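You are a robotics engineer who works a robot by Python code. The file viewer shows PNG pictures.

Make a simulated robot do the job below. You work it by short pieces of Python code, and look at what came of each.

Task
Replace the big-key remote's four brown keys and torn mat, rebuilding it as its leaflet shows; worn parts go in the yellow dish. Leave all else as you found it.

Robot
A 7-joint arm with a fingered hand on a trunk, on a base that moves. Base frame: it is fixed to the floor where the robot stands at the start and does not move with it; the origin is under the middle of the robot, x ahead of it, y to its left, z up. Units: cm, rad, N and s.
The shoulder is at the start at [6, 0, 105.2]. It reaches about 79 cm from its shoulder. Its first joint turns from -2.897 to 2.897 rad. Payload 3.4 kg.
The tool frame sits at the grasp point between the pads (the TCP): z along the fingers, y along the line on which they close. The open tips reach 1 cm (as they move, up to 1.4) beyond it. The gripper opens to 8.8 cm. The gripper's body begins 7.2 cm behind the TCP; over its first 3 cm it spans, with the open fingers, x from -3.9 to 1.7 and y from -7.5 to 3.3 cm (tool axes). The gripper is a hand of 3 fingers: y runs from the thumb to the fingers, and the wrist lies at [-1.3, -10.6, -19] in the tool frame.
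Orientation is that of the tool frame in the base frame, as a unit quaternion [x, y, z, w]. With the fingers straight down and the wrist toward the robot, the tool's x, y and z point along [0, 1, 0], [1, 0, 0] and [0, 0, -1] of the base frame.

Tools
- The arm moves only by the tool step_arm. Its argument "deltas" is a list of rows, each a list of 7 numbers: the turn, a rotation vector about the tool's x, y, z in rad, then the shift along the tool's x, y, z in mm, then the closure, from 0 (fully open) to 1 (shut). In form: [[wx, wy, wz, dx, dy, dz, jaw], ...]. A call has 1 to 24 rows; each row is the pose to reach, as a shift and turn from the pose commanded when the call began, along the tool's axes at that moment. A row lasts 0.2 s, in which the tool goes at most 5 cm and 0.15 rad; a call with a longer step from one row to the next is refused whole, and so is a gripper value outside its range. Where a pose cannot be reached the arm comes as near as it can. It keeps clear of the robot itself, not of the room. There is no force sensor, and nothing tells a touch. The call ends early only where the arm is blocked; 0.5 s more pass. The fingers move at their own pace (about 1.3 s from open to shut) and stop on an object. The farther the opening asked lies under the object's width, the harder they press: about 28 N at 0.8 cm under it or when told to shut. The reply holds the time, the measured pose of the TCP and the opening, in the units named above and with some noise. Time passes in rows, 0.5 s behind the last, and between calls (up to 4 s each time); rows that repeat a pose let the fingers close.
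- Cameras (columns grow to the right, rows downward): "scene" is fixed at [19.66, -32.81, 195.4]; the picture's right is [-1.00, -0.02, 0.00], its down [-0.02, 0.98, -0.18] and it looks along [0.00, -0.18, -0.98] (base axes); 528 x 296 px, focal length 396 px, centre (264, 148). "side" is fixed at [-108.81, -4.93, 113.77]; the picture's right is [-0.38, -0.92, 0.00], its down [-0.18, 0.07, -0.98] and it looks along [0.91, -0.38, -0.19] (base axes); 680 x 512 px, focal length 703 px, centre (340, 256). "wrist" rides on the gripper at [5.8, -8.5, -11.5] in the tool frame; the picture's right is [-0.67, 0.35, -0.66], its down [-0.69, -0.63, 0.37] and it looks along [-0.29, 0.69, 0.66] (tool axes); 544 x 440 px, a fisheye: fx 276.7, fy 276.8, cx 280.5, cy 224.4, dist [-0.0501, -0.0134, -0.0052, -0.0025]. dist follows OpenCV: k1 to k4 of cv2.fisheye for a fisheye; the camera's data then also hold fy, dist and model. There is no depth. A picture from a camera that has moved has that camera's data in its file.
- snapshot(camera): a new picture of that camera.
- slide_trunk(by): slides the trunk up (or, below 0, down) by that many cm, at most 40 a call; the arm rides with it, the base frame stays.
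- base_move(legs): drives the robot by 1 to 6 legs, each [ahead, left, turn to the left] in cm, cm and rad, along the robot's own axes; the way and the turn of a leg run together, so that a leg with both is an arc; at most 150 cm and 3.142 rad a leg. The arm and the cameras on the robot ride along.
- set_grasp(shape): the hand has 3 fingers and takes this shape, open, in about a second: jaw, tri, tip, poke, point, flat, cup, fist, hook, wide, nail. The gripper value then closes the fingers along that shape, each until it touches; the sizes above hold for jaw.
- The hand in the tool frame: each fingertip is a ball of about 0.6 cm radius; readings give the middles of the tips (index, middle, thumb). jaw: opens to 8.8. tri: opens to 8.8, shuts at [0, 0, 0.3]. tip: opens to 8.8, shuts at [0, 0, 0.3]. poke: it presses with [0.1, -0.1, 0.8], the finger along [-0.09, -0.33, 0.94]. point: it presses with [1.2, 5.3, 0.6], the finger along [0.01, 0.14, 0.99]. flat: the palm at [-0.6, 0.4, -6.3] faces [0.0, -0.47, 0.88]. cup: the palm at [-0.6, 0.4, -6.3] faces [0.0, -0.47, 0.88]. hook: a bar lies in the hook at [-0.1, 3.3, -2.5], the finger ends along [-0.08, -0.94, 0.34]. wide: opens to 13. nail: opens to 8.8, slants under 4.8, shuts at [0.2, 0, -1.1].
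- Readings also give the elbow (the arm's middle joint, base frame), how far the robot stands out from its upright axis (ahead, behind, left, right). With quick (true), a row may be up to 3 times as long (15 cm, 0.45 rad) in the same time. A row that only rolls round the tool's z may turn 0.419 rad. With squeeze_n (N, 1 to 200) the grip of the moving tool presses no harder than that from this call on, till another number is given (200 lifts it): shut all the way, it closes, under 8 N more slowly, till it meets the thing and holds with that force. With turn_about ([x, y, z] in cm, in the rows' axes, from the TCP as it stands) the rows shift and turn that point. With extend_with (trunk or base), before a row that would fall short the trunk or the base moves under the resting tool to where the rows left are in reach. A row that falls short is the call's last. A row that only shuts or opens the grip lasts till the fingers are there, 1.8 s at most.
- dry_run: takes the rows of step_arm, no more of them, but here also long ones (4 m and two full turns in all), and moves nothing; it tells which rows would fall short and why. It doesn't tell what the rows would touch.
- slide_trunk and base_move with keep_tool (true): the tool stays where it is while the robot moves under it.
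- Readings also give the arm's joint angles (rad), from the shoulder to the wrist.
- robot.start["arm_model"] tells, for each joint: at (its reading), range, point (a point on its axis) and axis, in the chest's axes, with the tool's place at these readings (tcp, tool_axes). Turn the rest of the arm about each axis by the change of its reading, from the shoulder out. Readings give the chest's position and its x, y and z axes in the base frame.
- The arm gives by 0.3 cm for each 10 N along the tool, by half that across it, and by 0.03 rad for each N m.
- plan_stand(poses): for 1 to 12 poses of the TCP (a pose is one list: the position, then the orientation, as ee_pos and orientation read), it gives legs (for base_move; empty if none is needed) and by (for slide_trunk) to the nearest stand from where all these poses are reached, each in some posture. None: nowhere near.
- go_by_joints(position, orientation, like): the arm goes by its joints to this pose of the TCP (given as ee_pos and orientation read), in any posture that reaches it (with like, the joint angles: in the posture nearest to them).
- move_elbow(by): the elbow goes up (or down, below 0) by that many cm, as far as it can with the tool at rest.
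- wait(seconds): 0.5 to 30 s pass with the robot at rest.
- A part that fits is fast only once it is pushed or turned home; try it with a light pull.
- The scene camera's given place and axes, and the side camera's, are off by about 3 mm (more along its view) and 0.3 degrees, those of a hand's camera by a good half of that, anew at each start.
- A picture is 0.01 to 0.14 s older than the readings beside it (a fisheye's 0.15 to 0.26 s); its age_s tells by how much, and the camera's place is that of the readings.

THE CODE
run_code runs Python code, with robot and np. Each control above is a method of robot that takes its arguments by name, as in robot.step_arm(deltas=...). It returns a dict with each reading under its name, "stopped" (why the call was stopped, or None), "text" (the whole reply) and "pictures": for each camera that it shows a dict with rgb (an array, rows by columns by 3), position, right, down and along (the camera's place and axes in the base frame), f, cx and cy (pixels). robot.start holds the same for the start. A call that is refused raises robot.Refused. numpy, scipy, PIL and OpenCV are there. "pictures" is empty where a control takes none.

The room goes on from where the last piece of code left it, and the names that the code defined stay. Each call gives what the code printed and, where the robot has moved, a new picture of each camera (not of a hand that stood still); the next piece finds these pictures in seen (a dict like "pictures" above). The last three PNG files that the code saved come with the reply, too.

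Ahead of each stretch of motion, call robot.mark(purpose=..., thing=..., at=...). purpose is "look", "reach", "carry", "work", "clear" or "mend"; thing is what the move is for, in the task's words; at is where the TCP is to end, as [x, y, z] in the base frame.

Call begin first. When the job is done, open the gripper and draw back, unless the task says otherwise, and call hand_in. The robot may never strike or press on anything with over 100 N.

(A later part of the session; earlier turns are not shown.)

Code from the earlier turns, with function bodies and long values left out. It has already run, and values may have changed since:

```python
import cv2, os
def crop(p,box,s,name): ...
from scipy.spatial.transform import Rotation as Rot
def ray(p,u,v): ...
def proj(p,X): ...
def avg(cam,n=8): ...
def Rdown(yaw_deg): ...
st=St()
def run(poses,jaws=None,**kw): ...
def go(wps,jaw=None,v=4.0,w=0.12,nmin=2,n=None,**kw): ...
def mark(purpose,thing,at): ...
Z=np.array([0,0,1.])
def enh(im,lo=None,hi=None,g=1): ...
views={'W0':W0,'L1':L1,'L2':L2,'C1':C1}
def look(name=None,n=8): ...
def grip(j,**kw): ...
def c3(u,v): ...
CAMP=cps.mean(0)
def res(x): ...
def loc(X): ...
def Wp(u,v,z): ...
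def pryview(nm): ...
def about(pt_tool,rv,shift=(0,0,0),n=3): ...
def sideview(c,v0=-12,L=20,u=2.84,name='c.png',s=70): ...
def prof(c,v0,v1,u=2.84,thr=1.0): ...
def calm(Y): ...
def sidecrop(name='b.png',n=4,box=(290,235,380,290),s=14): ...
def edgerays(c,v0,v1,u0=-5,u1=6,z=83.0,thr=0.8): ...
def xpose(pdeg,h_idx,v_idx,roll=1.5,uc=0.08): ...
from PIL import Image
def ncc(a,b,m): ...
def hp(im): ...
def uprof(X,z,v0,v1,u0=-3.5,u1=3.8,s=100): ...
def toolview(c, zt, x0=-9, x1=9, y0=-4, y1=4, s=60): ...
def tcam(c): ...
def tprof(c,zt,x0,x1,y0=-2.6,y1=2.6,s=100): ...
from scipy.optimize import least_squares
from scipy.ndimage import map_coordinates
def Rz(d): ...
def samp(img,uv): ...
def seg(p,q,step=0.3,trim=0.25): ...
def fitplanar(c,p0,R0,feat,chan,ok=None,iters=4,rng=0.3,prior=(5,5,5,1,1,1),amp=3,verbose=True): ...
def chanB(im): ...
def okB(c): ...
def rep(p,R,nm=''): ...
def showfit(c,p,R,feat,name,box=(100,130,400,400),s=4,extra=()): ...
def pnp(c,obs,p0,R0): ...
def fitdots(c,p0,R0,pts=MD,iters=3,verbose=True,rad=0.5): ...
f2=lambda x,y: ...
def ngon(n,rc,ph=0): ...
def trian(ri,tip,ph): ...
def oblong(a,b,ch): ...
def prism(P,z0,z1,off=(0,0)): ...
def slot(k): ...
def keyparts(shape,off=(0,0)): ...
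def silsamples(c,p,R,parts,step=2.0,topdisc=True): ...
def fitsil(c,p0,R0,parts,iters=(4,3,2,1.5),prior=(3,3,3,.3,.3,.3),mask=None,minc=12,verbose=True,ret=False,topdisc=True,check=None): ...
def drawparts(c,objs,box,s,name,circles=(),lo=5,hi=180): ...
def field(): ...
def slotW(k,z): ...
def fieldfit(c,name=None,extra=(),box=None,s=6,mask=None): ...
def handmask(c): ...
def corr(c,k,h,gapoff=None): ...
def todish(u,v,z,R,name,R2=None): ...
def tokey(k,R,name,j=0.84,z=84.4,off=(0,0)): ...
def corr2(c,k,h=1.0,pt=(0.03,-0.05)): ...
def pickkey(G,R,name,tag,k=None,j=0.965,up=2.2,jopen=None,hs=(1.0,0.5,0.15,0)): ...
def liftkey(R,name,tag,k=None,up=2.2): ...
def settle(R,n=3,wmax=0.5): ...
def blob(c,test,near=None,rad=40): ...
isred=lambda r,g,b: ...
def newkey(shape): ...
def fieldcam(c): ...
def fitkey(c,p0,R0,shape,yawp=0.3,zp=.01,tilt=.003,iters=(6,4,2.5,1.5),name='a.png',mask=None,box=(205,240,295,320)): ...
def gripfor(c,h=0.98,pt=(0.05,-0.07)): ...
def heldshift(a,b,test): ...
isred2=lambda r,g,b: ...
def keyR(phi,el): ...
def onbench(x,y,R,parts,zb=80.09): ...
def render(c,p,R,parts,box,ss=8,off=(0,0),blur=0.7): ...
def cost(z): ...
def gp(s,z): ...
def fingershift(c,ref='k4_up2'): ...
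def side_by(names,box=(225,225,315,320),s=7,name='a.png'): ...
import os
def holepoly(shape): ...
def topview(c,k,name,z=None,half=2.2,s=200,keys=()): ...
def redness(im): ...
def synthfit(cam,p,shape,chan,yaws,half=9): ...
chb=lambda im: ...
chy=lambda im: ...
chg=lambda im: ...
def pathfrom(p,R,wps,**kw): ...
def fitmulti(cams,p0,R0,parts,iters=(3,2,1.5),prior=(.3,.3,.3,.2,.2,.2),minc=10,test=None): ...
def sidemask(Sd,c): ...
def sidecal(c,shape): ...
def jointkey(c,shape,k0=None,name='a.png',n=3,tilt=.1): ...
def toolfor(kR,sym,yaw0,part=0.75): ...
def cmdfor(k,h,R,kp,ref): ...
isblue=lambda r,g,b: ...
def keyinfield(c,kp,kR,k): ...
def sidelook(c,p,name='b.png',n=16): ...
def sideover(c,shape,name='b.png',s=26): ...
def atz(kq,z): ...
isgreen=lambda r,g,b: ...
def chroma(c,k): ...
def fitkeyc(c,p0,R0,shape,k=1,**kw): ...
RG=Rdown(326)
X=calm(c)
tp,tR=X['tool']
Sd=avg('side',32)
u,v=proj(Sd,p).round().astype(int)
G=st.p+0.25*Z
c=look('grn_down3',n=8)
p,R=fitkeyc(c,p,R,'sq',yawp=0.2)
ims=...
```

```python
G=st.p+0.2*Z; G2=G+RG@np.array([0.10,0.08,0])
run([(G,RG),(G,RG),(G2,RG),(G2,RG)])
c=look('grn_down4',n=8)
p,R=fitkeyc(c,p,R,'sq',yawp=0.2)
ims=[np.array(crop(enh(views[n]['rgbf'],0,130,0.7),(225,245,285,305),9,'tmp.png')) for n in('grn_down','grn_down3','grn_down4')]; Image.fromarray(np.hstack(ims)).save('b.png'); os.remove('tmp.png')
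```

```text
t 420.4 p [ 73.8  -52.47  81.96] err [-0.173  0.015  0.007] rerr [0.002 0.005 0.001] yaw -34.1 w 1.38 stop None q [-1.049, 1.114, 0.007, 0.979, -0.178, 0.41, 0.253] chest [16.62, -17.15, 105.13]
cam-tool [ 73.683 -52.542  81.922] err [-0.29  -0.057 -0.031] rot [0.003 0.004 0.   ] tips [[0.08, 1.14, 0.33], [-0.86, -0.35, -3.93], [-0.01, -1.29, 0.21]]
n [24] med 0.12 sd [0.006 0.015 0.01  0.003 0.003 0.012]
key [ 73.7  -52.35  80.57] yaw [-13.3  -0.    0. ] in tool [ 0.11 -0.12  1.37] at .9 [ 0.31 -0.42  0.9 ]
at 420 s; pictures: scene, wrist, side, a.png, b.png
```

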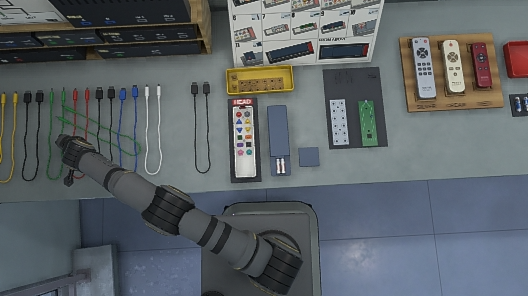

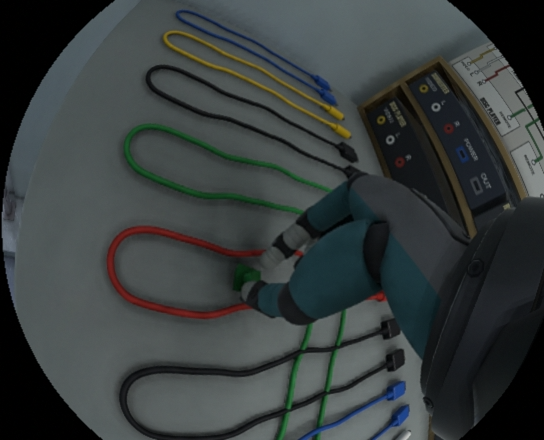

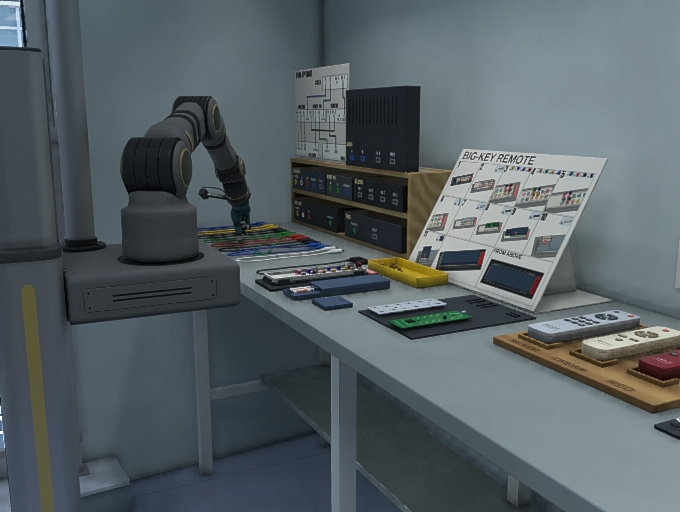

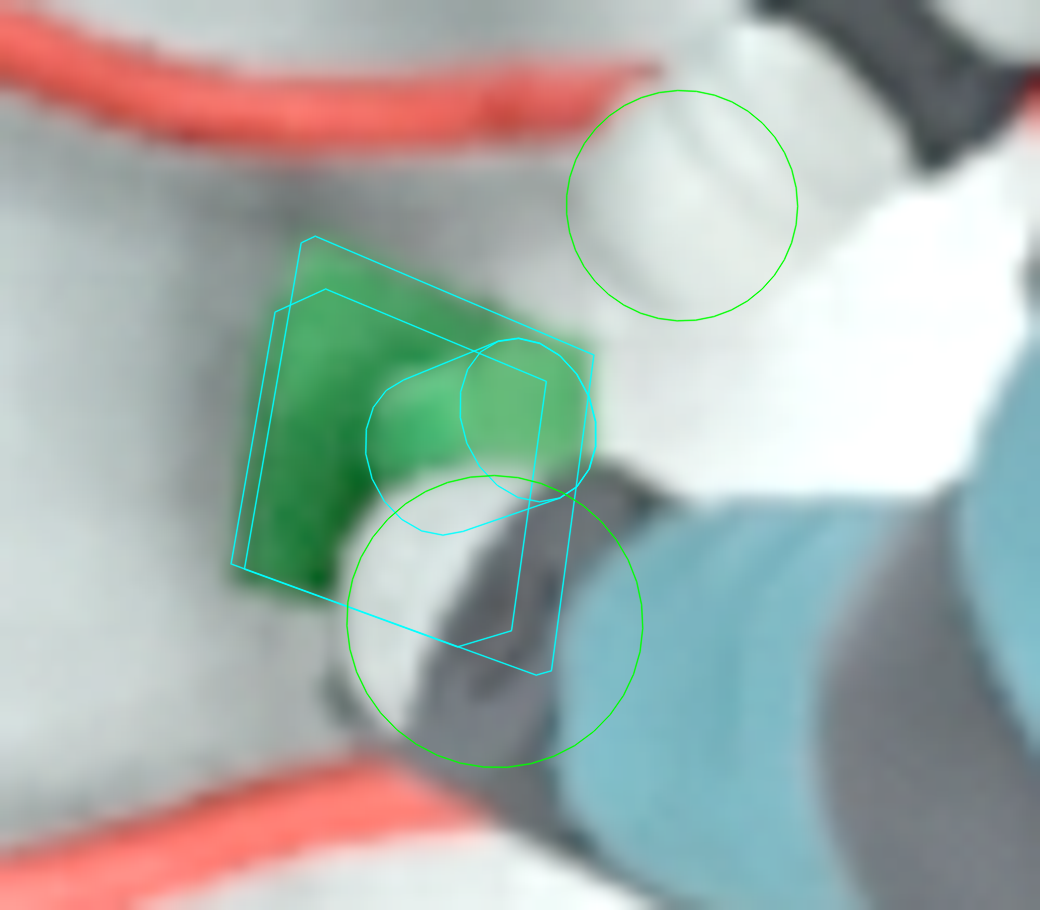

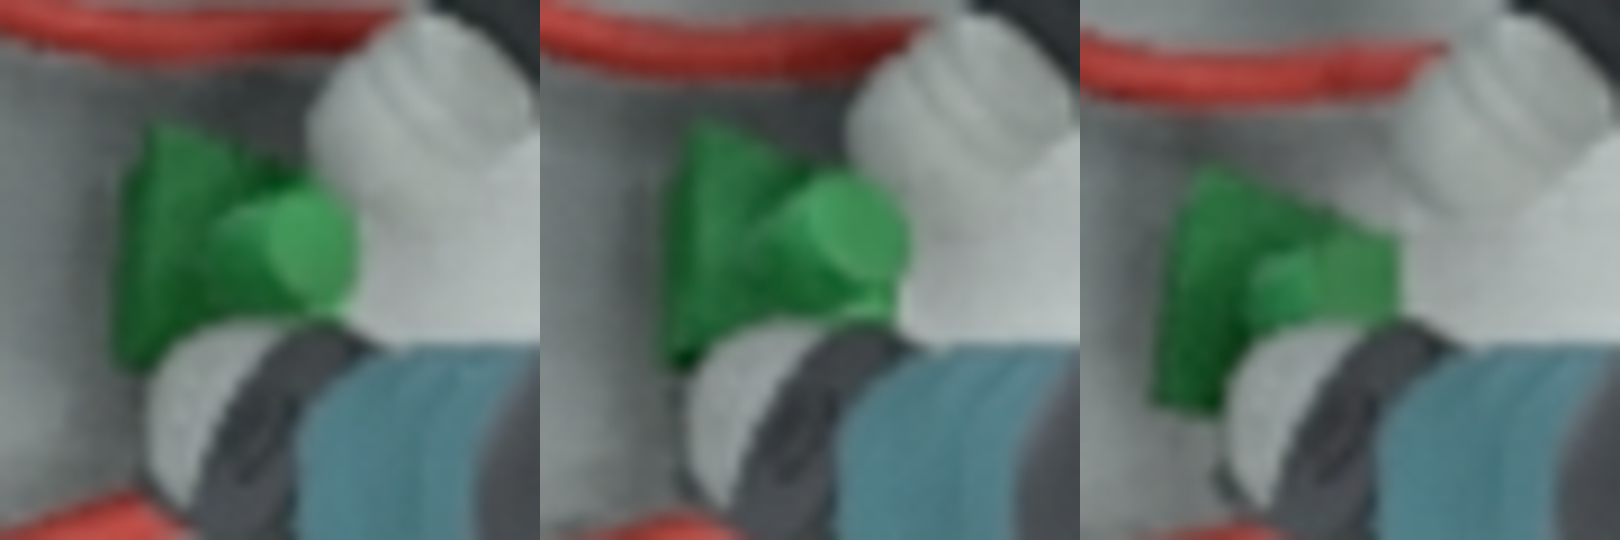

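```python
kq=atz(c['key'][0],1.10); print(kq)
G=st.p+RG@(kq-np.array([0.08,-0.05,0.92])); mark('reach','new green key',G)
G1=G.copy(); G1[2]=st.p[2]-0.05
run([(G1,RG),(G,RG),(G,RG)])
c=look('grn_down5',n=8)
p,R=fitkeyc(c,p,R,'sq',yawp=0.2)
ims=[np.array(crop(enh(views[n]['rgbf'],0,130,0.7),(225,245,285,305),9,'tmp.png')) for n in('grn_down','grn_down4','grn_down5')]; Image.fromarray(np.hstack(ims)).save('b.png'); os.remove('tmp.png')
```

```text
[ 0.226 -0.291  1.1  ]
t 421.0 p [ 73.75 -52.3   81.89] err [-0.105 -0.071  0.117] rerr [0.002 0.005 0.001] yaw -34.1 w 1.38 stop None q [-1.054, 1.107, 0.002, 1.0, -0.178, 0.398, 0.262] chest [16.62, -17.16, 105.13]
cam-tool [ 73.669 -52.364  81.881] err [-0.186 -0.135  0.107] rot [ 0.001  0.003 -0.001] tips [[0.08, 1.14, 0.33], [-0.86, -0.35, -3.93], [-0.01, -1.29, 0.21]]
n [42] med 0.2 sd [0.007 0.009 0.01  0.003 0.003 0.01 ]
key [ 73.72 -52.55  80.57] yaw [-12.5   0.    0. ] in tool [-0.18  0.13  1.31] at .9 [ 0.01 -0.14  0.9 ]
at 421 s; pictures: scene, wrist, side, a.png, b.png
```

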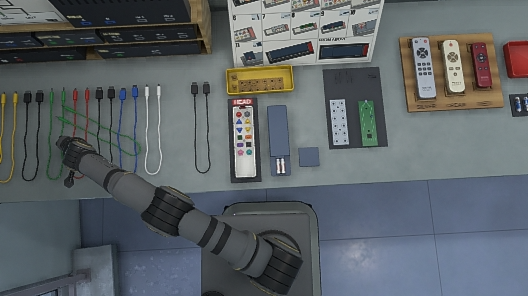

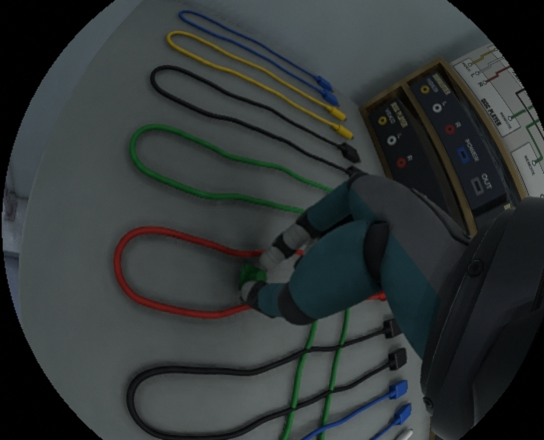

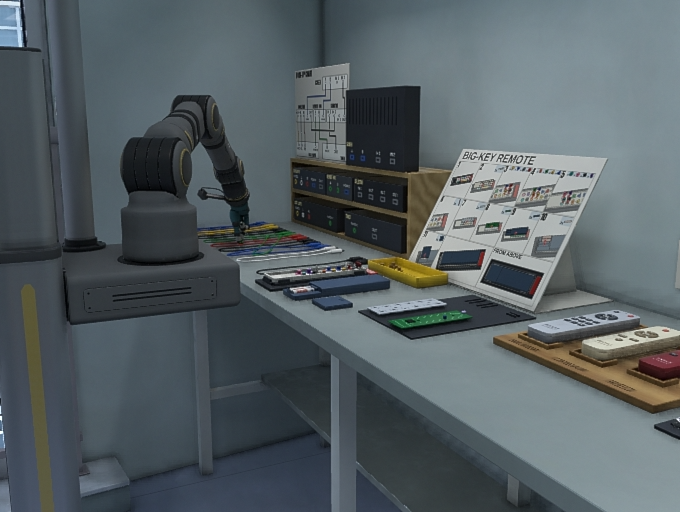

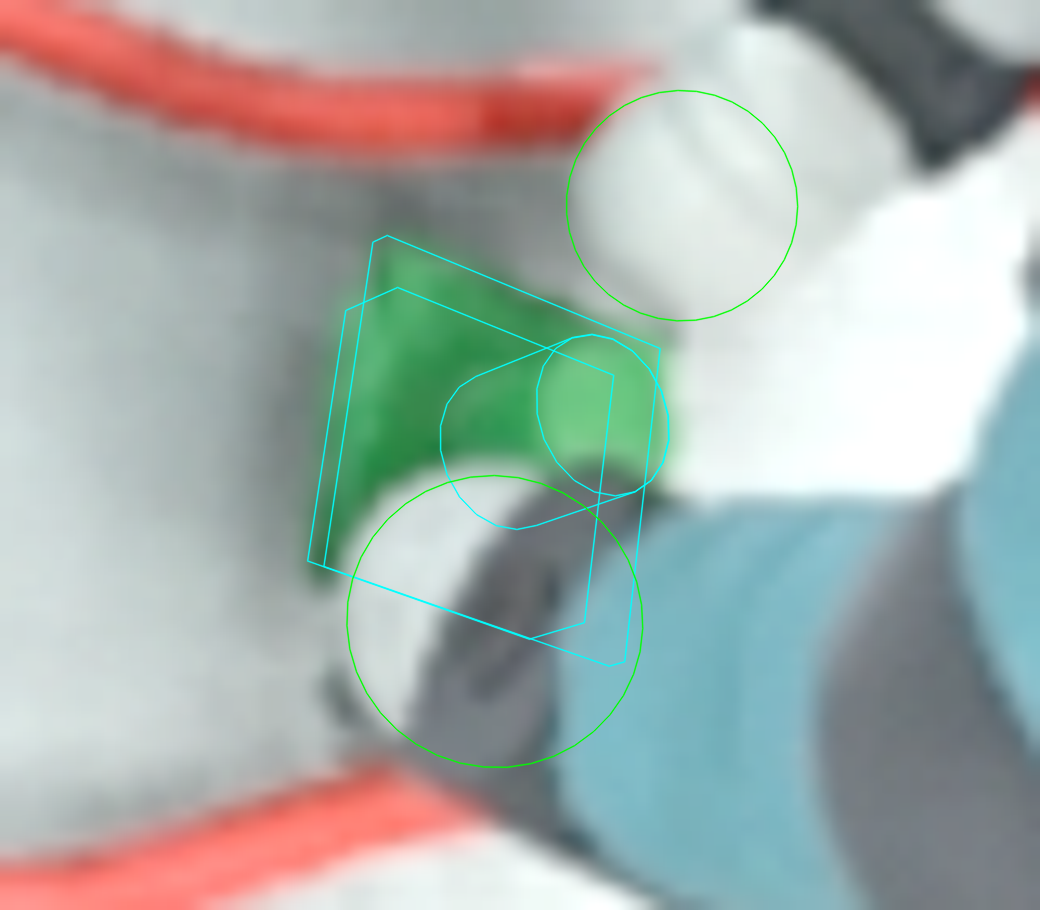

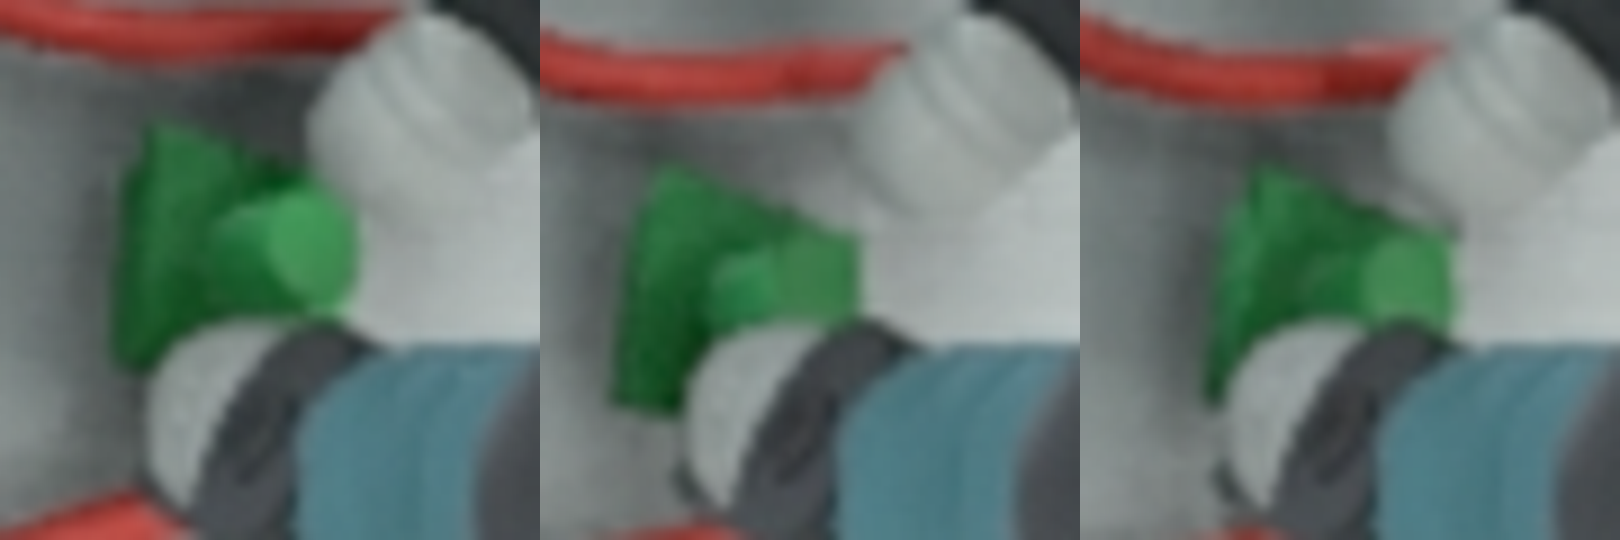

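```python
def relpose(ref,c,zpl,maskfun=None,sig=1.0):
    A=calm(ref); B=calm(c)
    y,x=np.mgrid[20:430:2,60:400:2]; x=x.ravel(); y=y.ravel()
    hm=cv2.dilate(handmask(ref).astype(np.uint8),np.ones((25,25),np.uint8))>0
    ok=~hm[y,x]&(np.hypot(x-255,y-272)>40)&(np.hypot(x-280,y-224)<250)
    d=np.array([ray(A,u,v)[1] for u,v in zip(x[ok],y[ok])]); x,y=x[ok],y[ok]
    Xs=A['position']+d*((zpl-A['position'][2])/d[:,2])[:,None]
    ok=(d[:,2]<-0.3)&(np.linalg.norm(Xs-A['position'],axis=1)<32)
    if maskfun is not None: ok&=maskfun(Xs)
    L=lambda im:np.log(cv2.GaussianBlur(im.astype(np.float32),(0,0),sig)+10); H=lambda I:I-cv2.GaussianBlur(I,(0,0),6)
    IA=H(L(ref['rgbf'])); IB=H(L(c['rgbf'])); gm=np.hypot(*np.gradient(IA,axis=(0,1))).max(-1); ok&=gm[y,x]>0.03
    Xs=Xs[ok]; a=IA[y[ok],x[ok]]; tp,tR=B['tool']
    def res(z):
        M=Rot.from_rotvec(z[3:]).as_matrix(); C=dict(B); C['position']=tp+z[:3]+M@(B['position']-tp)
        for k in('right','down','along'): C[k]=M@B[k]
        uv=proj(C,Xs); b=np.stack([map_coordinates(IB[...,k],[uv[:,1],uv[:,0]],order=1,mode='nearest') for k in range(3)],-1)
        return np.r_[(b-a).ravel(),z[3:]/0.01*0.05]
    E=np.diag([.01,.01,.01,.0005,.0005,.0005])
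    so=least_squares(res,np.zeros(6),jac=lambda z:np.stack([(res(z+e)-res(z-e))/(2*e.sum()) for e in E],1),loss='soft_l1',f_scale=0.05,x_scale=[1,1,1,.1,.1,.1])
    return tp+so.x[:3],Rot.from_rotvec(so.x[3:]).as_matrix()@tR,len(Xs),np.sqrt((so.fun**2).mean())
for n in('grn_above','grn_down','grn_down2','grn_down3','grn_down4','grn_down5'):
    tp,tR,nn,rms=relpose(views['grn_down4'],views[n],80.5,lambda X:(X[:,1]>-72)&(X[:,1]<-42))
    kk=views[n]['key'][0]; w=tp+tR@kk; cam=tp+tR@CAMP; w=cam+(w-cam)*(80.85-cam[2])/(w[2]-cam[2])
    print(n,tp.round(3),calm(views[n])['tool'][0].round(2),views[n]['cmd'][0].round(2),nn,round(rms,3),'key',w.round(2))
```

```text
grn_above [ 73.641 -52.379  82.908] [ 73.65 -52.54  82.88] [ 73.6 -52.5  83. ] 6346 0.075 key [ 73.62 -52.12  80.85]
grn_down [ 73.486 -52.423  81.665] [ 73.5  -52.6   81.64] [ 73.66 -52.48  81.64] 6346 0.04 key [ 73.64 -52.18  80.85]
grn_down2 [ 73.654 -52.414  81.546] [ 73.62 -52.59  81.56] [ 73.85 -52.52  81.5 ] 6346 0.036 key [ 73.91 -52.26  80.85]
grn_down3 [ 73.652 -52.482  81.581] [ 73.68 -52.64  81.71] [ 73.85 -52.52  81.75] 6346 0.037 key [ 73.78 -52.21  80.85]
grn_down4 [ 73.741 -52.506  81.941] [ 73.74 -52.51  81.94] [ 73.97 -52.49  81.95] 6346 0.0 key [ 73.62 -52.15  80.85]
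grn_down5 [ 73.719 -52.155  81.844] [ 73.71 -52.33  81.89] [ 73.86 -52.23  81.77] 6346 0.038 key [ 73.64 -52.13  80.85]
at 421 s; pictures: none, as the robot has not moved
```

```python
G=st.p+RG@np.array([-0.14,0.0,0.11])
run([(G,RG),(G,RG)])
def grncheck(n):
    c=look(n,n=8)
    global p,R
    p,R=fitkeyc(c,p,R,'sq',yawp=0.2)
    tp,tR,nn,rms=relpose(views['grn_down4'],c,80.5,lambda X:(X[:,1]>-72)&(X[:,1]<-42))
    z=tp[2]-81.68+0.87; print(tp.round(3),'key in tool',atz(c['key'][0],z).round(2)); return c
c=grncheck('grn_down6')
```

```text
t 421.6 p [ 73.7  -52.31  81.81] err [-0.077  0.035  0.147] rerr [0.002 0.005 0.001] yaw -34.1 w 1.38 stop None q [-1.052, 1.107, 0.003, 1.004, -0.178, 0.394, 0.26] chest [16.62, -17.16, 105.13]
cam-tool [ 73.518 -52.391  81.61 ] err [-0.259 -0.046 -0.053] rot [0.001 0.005 0.   ] tips [[0.08, 1.14, 0.33], [-0.86, -0.35, -3.93], [-0.01, -1.29, 0.21]]
n [16] med 0.12 sd [0.009 0.024 0.01  0.003 0.003 0.027]
key [ 73.6  -52.49  80.57] yaw [-17.9   0.    0. ] in tool [-0.13  0.08  1.14] at .9 [-0.02 -0.08  0.9 ]
[ 73.703 -52.162  81.726] key in tool [-0.02 -0.07  0.92]
at 422 s; pictures: scene, wrist, side, a.png
```

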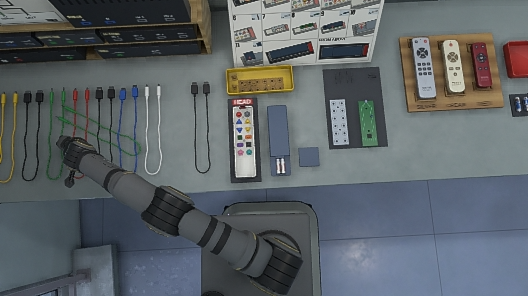

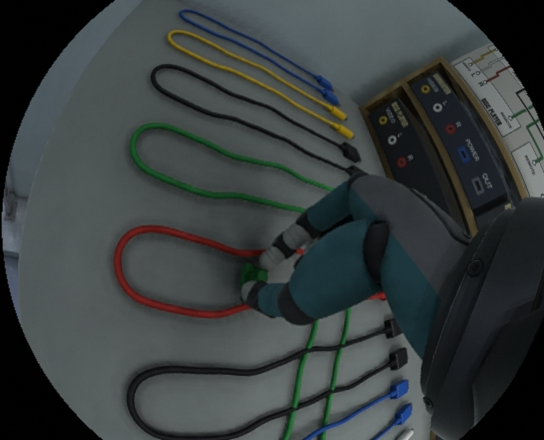

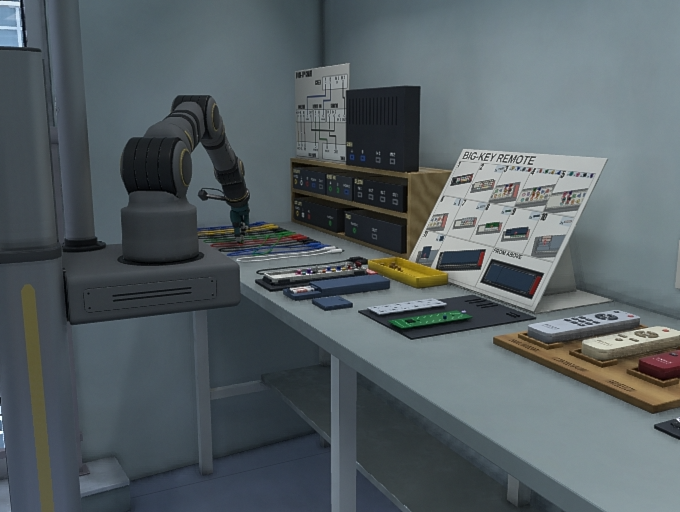

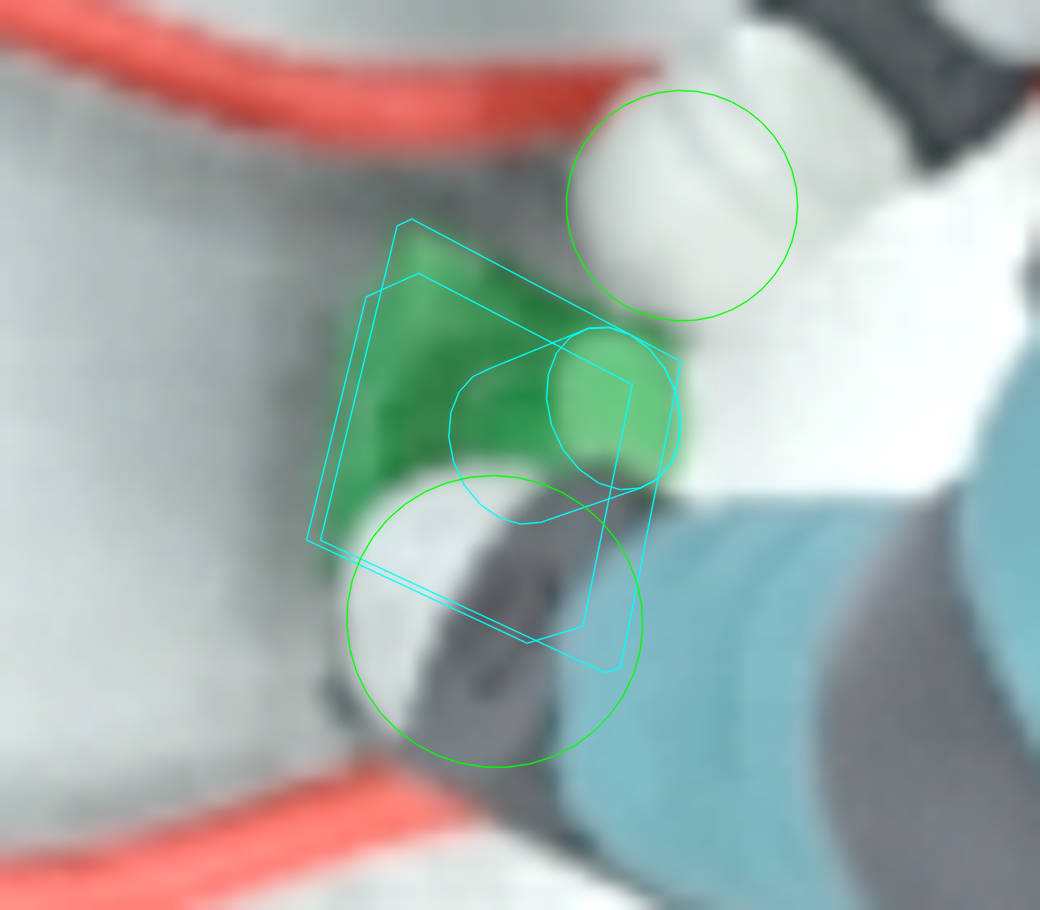

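```python
G=st.p+RG@np.array([-0.07,0.0,0.0])
run([(G,RG),(G,RG)])
R=Rz(-12.5)
c=grncheck('grn_down7')
```

```text
t 422.0 p [ 73.67 -52.38  81.53] err [-0.068  0.023 -0.133] rerr [0.002 0.005 0.001] yaw -34.1 w 1.38 stop None q [-1.051, 1.11, 0.003, 1.002, -0.178, 0.394, 0.258] chest [16.62, -17.16, 105.13]
cam-tool [ 73.574 -52.467  81.638] err [-0.164 -0.064 -0.025] rot [ 0.002  0.003 -0.   ] tips [[0.08, 1.14, 0.33], [-0.86, -0.35, -3.93], [-0.01, -1.29, 0.21]]
n [35] med 0.17 sd [0.009 0.009 0.01  0.003 0.003 0.012]
key [ 73.72 -52.49  80.57] yaw [-11.7   0.   -0. ] in tool [-0.    0.12  1.01] at .9 [0.05 0.05 0.9 ]
[ 73.607 -52.218  81.669] key in tool [0.07 0.02 0.86]
at 422 s; pictures: scene, wrist, side, a.png
```

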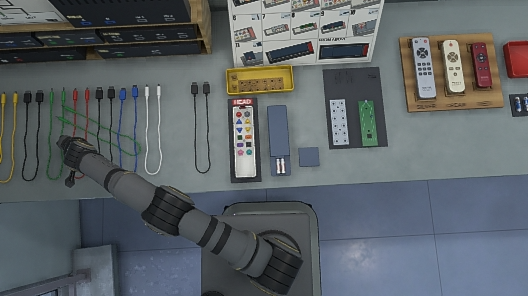

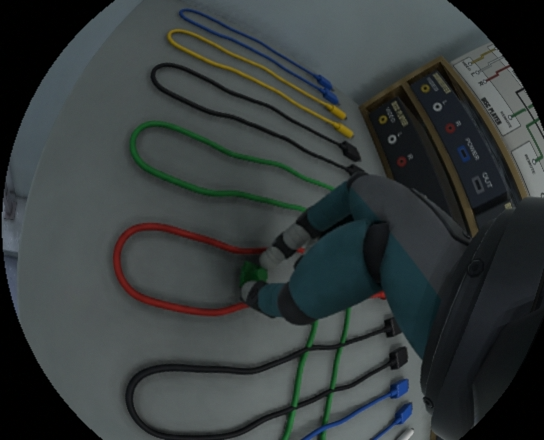

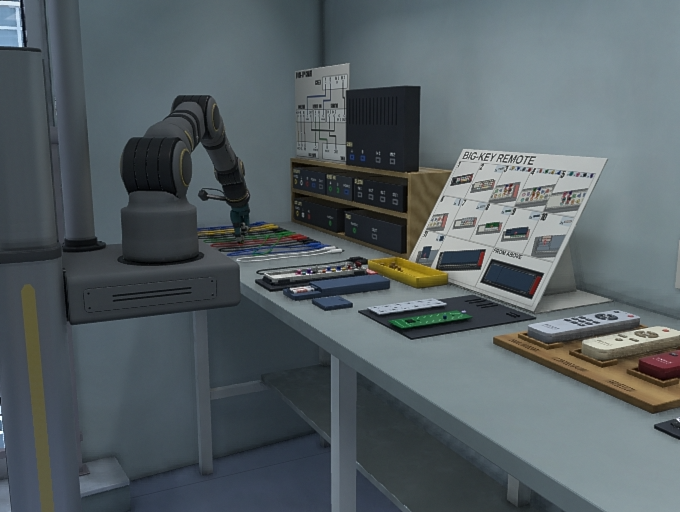

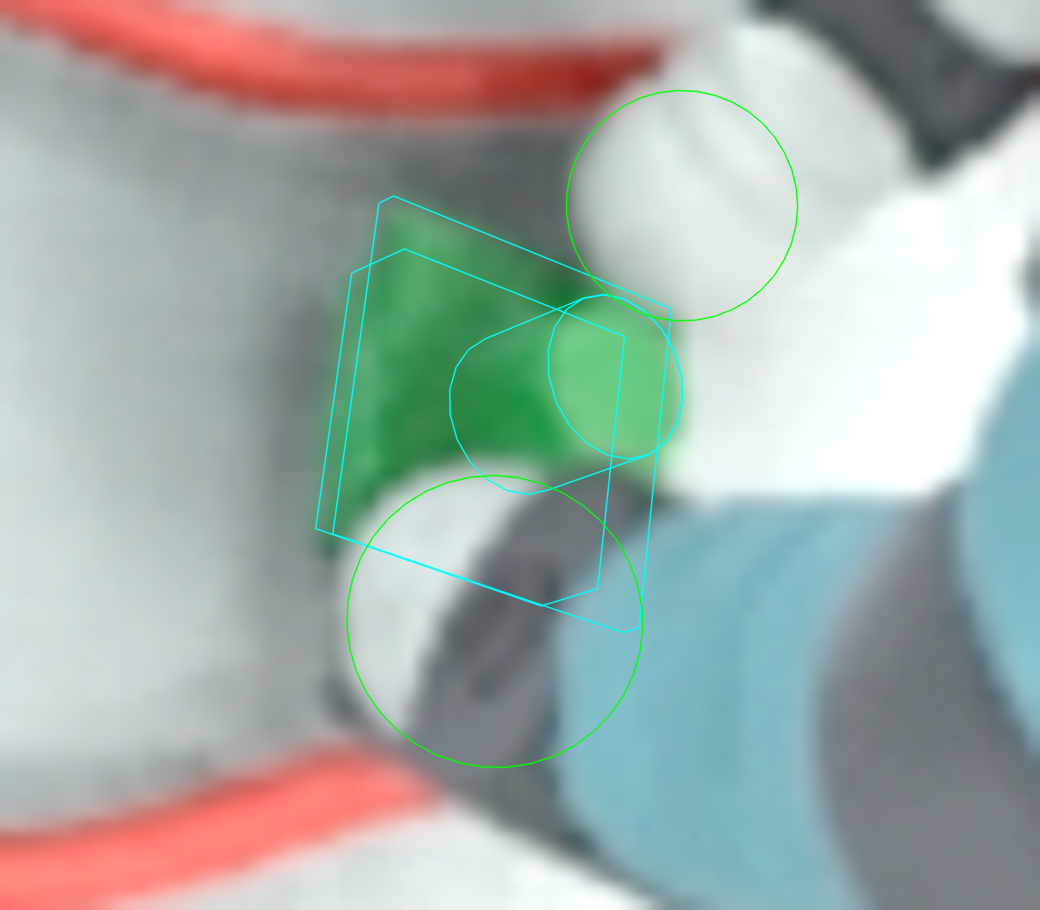

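```python
grip(0.98,squeeze_n=2.5)
c=look('grn_grip',n=8)
p,R=fitkeyc(c,p,R,'sq',yawp=0.1,iters=(3,2,1.5))
ims=[np.array(crop(enh(views[n]['rgbf'],0,130,0.7),(225,245,285,305),9,'tmp.png')) for n in('grn_down7','grn_grip','red_grip6')]; Image.fromarray(np.hstack(ims)).save('b.png'); os.remove('tmp.png')
```

```text
t 423.1 p [ 73.67 -52.38  81.56] err [-0.068  0.023 -0.103] rerr [-0.     0.004  0.001] yaw -34.1 w 0.65 stop None q [-1.051, 1.11, 0.003, 1.0, -0.178, 0.394, 0.258] chest [16.61, -17.15, 105.13]
cam-tool [ 73.58  -52.46   81.673] err [-0.158 -0.057  0.009] rot [ 0.001  0.003 -0.   ] tips [[0.1, 0.68, 0.31], [-0.79, -0.27, -4.34], [0.02, -1.01, 0.17]]
n [11] med 0.08 sd [0.019 0.043 0.01  0.003 0.003 0.048]
key [ 73.58 -52.45  80.57] yaw [-17.   0.  -0.] in tool [-0.05 -0.02  1.05] at .9 [ 0.02 -0.12  0.9 ]
at 423 s; pictures: scene, wrist, side, a.png, b.png
```

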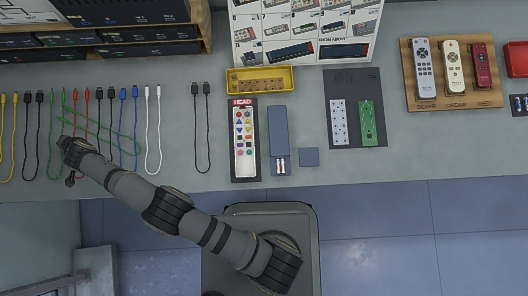

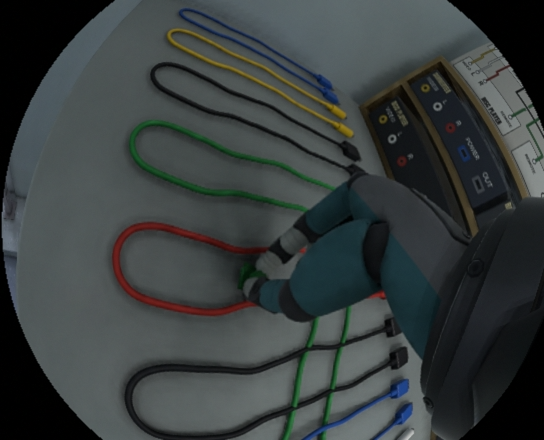

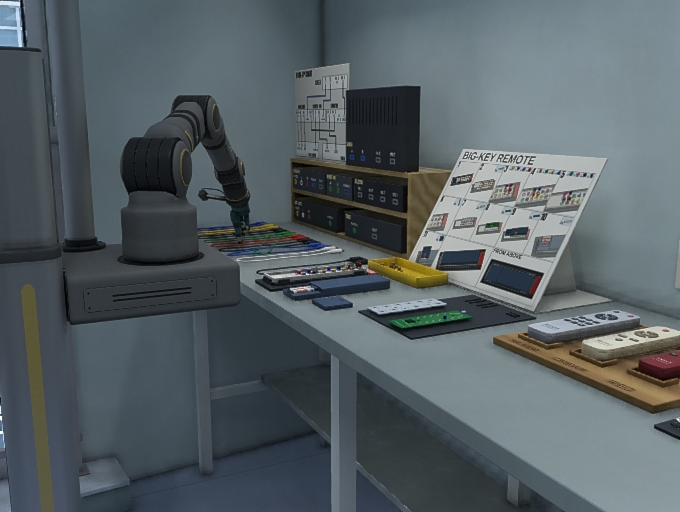

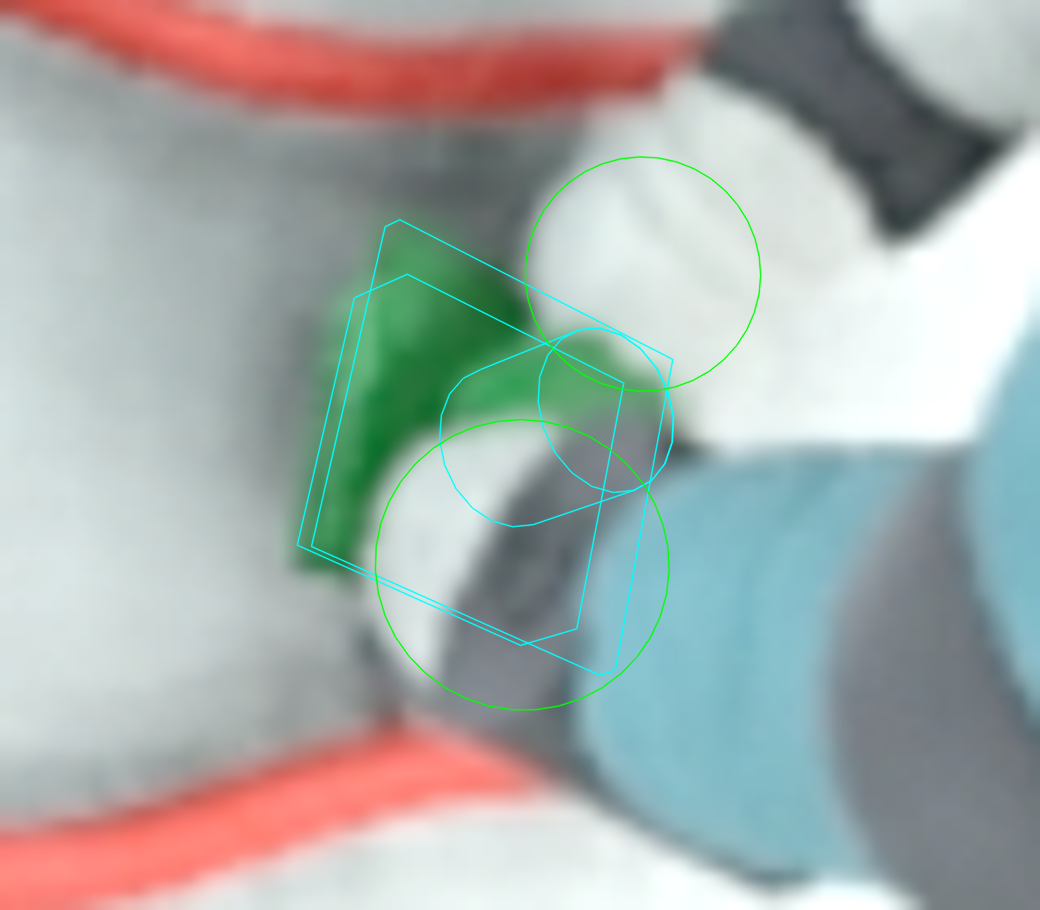

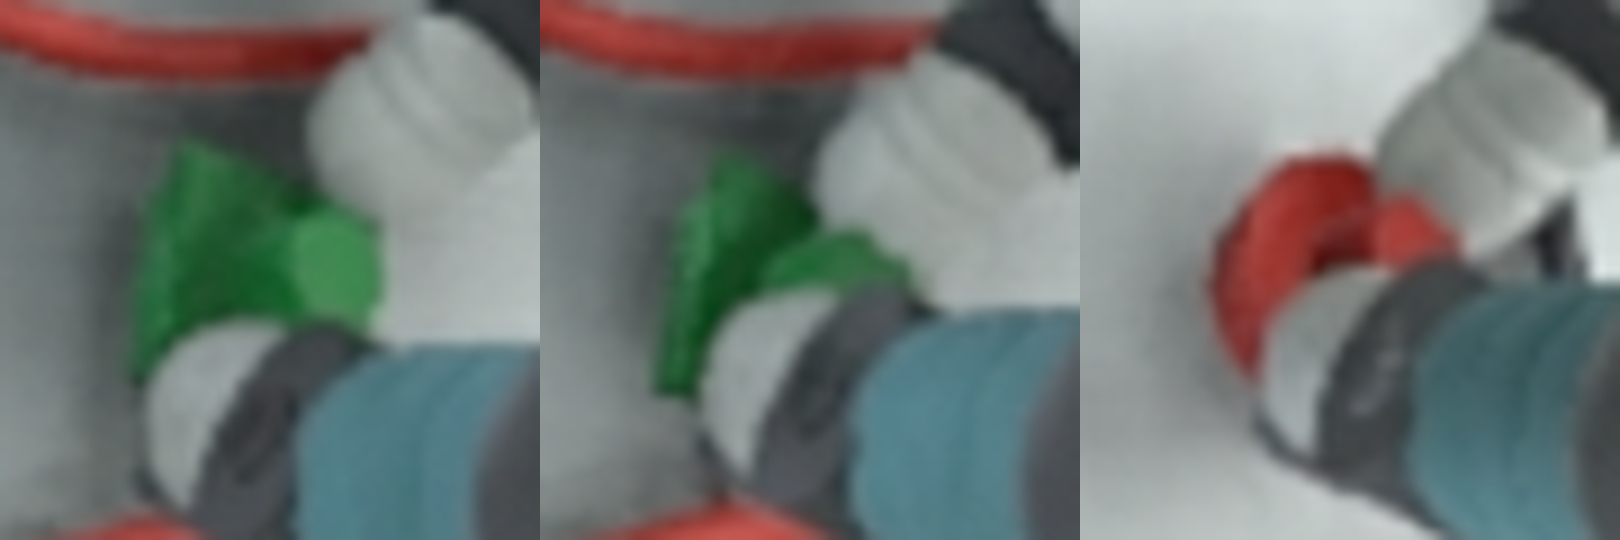

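```python
G=st.p.copy(); mark('carry','new green key',G+1.2*Z)
run([(G+h*Z,RG) for h in(0.2,0.45,0.75,1.05,1.2)])
c=look('grn_up',n=24); X=calm(c); tp,tR=X['tool']
kp0=atz(views['grn_grip']['key'][0],0.88)
p,R=fitkeyc(c,tp+tR@kp0,Rz(-13),'sq',yawp=0.1,iters=(2.5,2,1.5),zp=0.02,tilt=0.03)
ims=[np.array(crop(enh(views[n]['rgbf'],0,130,0.7),(225,245,285,305),9,'tmp.png')) for n in('grn_grip','grn_up')]+[np.array(crop(chroma(c,1),(225,245,285,305),9,'tmp.png'))]; Image.fromarray(np.hstack(ims)).save('b.png'); os.remove('tmp.png')
```

```text
t 424.5 p [ 73.62 -52.45  82.87] err [-0.118 -0.047  0.007] rerr [0.002 0.005 0.001] yaw -34.1 w 0.62 stop None q [-1.049, 1.082, 0.007, 1.012, -0.178, 0.41, 0.255] chest [16.62, -17.16, 105.13]
cam-tool [ 73.435 -52.392  82.765] err [-0.303  0.011 -0.099] rot [0.002 0.004 0.   ] tips [[0.1, 0.68, 0.31], [-0.78, -0.31, -4.35], [0.02, -1.01, 0.17]]
n [33] med 0.2 sd [0.013 0.014 0.02  0.022 0.026 0.021]
key [ 73.39 -52.29  81.94] yaw [-13.4   4.3   1.7] in tool [ 0.03 -0.19  0.88] at .9 [ 0.02 -0.17  0.9 ]
at 425 s; pictures: scene, wrist, side, a.png, b.png
```

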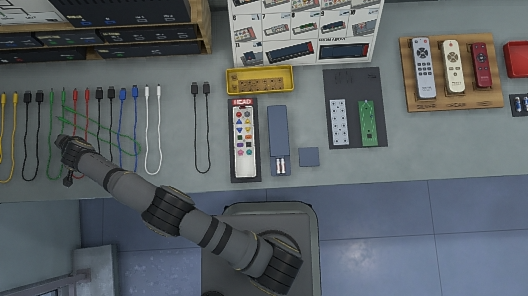

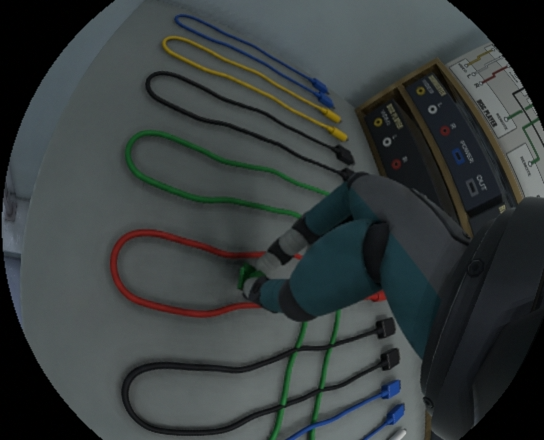

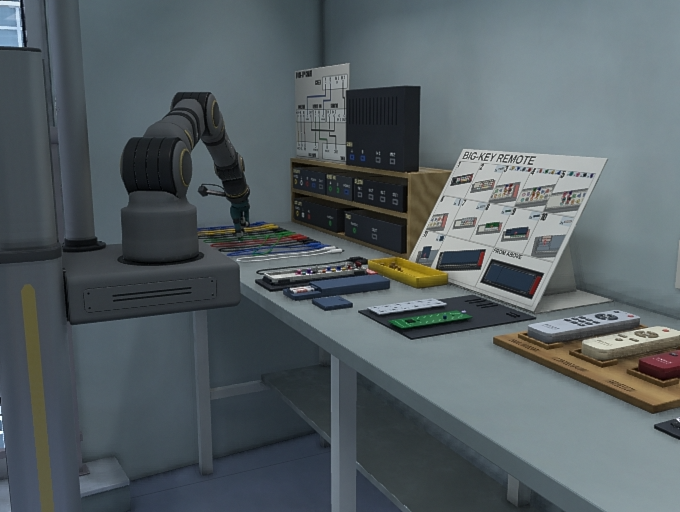

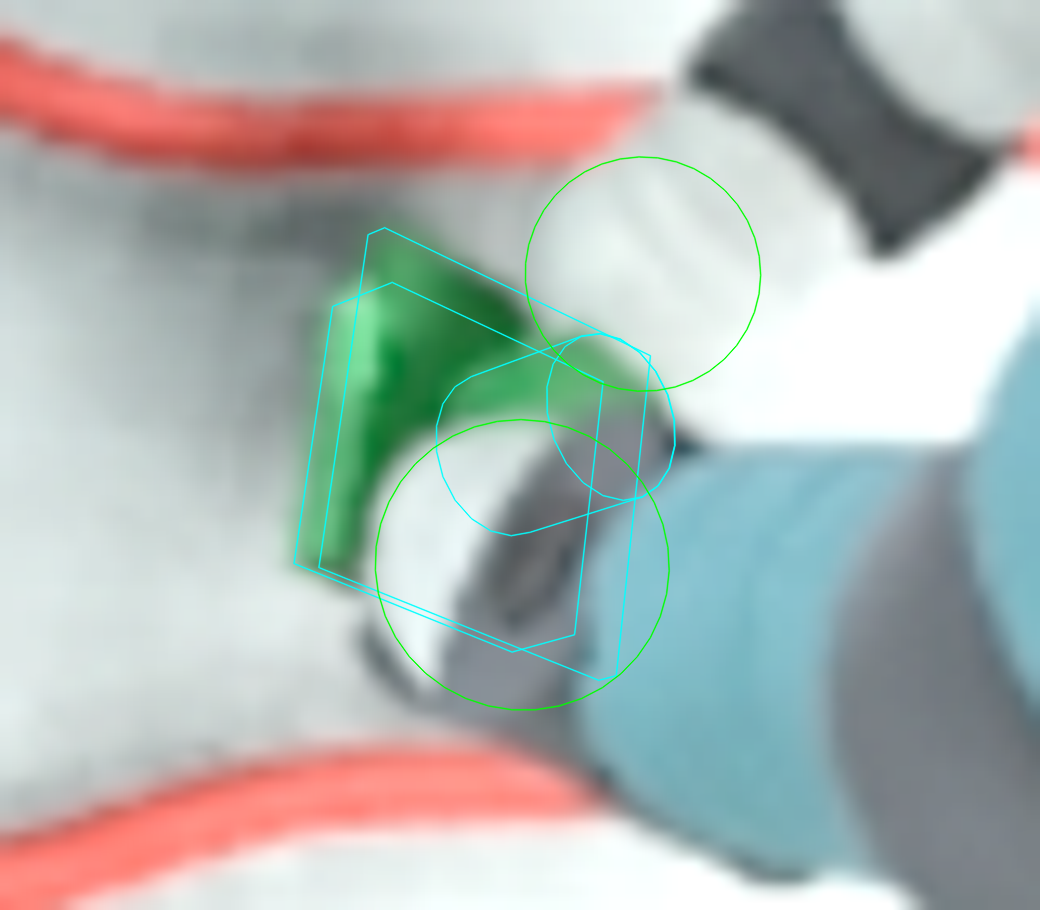

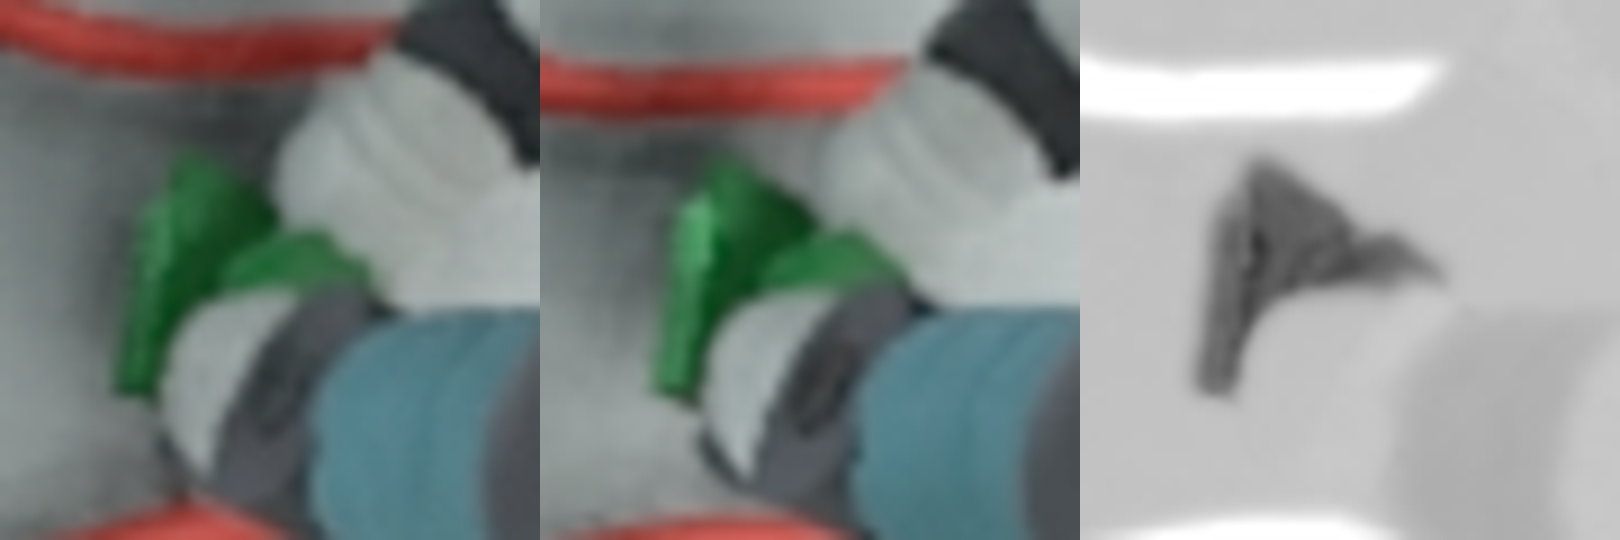

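```python
def synthkey(c,shape,k0,chan,box=(228,252,282,298),prior=(.3,.3,.02,.3,.3,.3),name='a.png',capscale=1.0):
    t=tcam(c); X=calm(c); tp,tR=X['tool']; box=np.array(box)
    A=chan(c['rgbf'][box[1]:box[3],box[0]:box[2]])
    occ=np.zeros((440,544),np.uint8)
    def ball(Xb,r):
        q=proj(t,Xb); d=np.linalg.norm(Xb-t['position']); cv2.circle(occ,tuple((q*16).round().astype(int).tolist()),int(16*(277*r/d+2.0)),1,-1,cv2.LINE_8,4)
    ti,th=c['tips'][0],c['tips'][2]
    for a in np.linspace(0,1,8): ball(th+a*np.array([0,-1.0,-1.9]),0.66+0.2*a); ball(ti+a*np.array([0,1.0,-1.9]),0.55)
    ok=occ[box[1]:box[3],box[0]:box[2]]==0
    parts=newkey(shape)
    def pose(z): return tp+tR@(k0[0]+z[:3]),tR@Rot.from_rotvec(z[3:6]).as_matrix()@k0[1]
    def res(z):
        p,R=pose(z); M=render(X,p,R,parts,box,blur=0.5+abs(z[6])); Dm=np.c_[M[ok],np.ones(ok.sum())]
        k=np.linalg.lstsq(Dm,A[ok],rcond=None)[0]; return np.r_[(Dm@k-A[ok])/abs(k[0])/0.1,z[:6]/np.array(prior)]
    E=np.diag([.015,.015,.015,.02,.02,.02,.05])
    so=least_squares(res,np.r_[np.zeros(6),0.3],jac=lambda z:np.stack([(res(z+e)-res(z-e))/(2*e.sum()) for e in E],1),loss='soft_l1')
    p,R=pose(so.x); key=((p-tp)@tR,tR.T@R)
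    print('cost',round(so.cost,1),'in tool',key[0].round(2),'axis',key[1][:,2].round(3),'ZXY',Rot.from_matrix(R).as_euler('ZXY',degrees=True).round(1),'sd',np.sqrt(np.diag(np.linalg.inv(so.jac.T@so.jac))).round(3))
    X2=dict(X); X2['rgb']=enh(c['rgbf'],0,150,0.75); X2['rgbf']=X2['rgb'].astype(float)
    if name: drawparts(X2,[(p,R,parts,(0,255,255))],(225,250,285,305),16,name)
    return key
gch=lambda im:(im[...,1]-im[...,[0,2]].mean(-1))/(im.mean(-1)+40)
for n in('grn_down4','grn_down7'):
    synthkey(views[n],'sq',(atz(views[n]['key'][0],1.1 if n=='grn_down4' else .86),views[n]['key'][1]),gch,name=None)
kk=synthkey(c,'sq',c['key'],gch)
```

```text
cost 7.9 in tool [-1.66 -1.22  1.1 ] axis [ 0.053  0.025 -0.998] ZXY [-1.3 -1.5  2.9] sd [ 1.356  1.416  0.02   0.303  0.305  0.403 29.016]
cost 515.8 in tool [ 0.02 -0.01  0.87] axis [-0.002  0.064 -0.998] ZXY [-14.1   1.5   3.4] sd [0.011 0.019 0.026 0.023 0.017 0.017 0.066]
cost 130.5 in tool [-0.52 -0.28  0.92] axis [-0.378  0.703 -0.603] ZXY [-38.4  28.5  46.9] sd [0.089 0.103 0.055 0.256 0.276 0.351 0.794]
at 425 s; pictures: a.png
```

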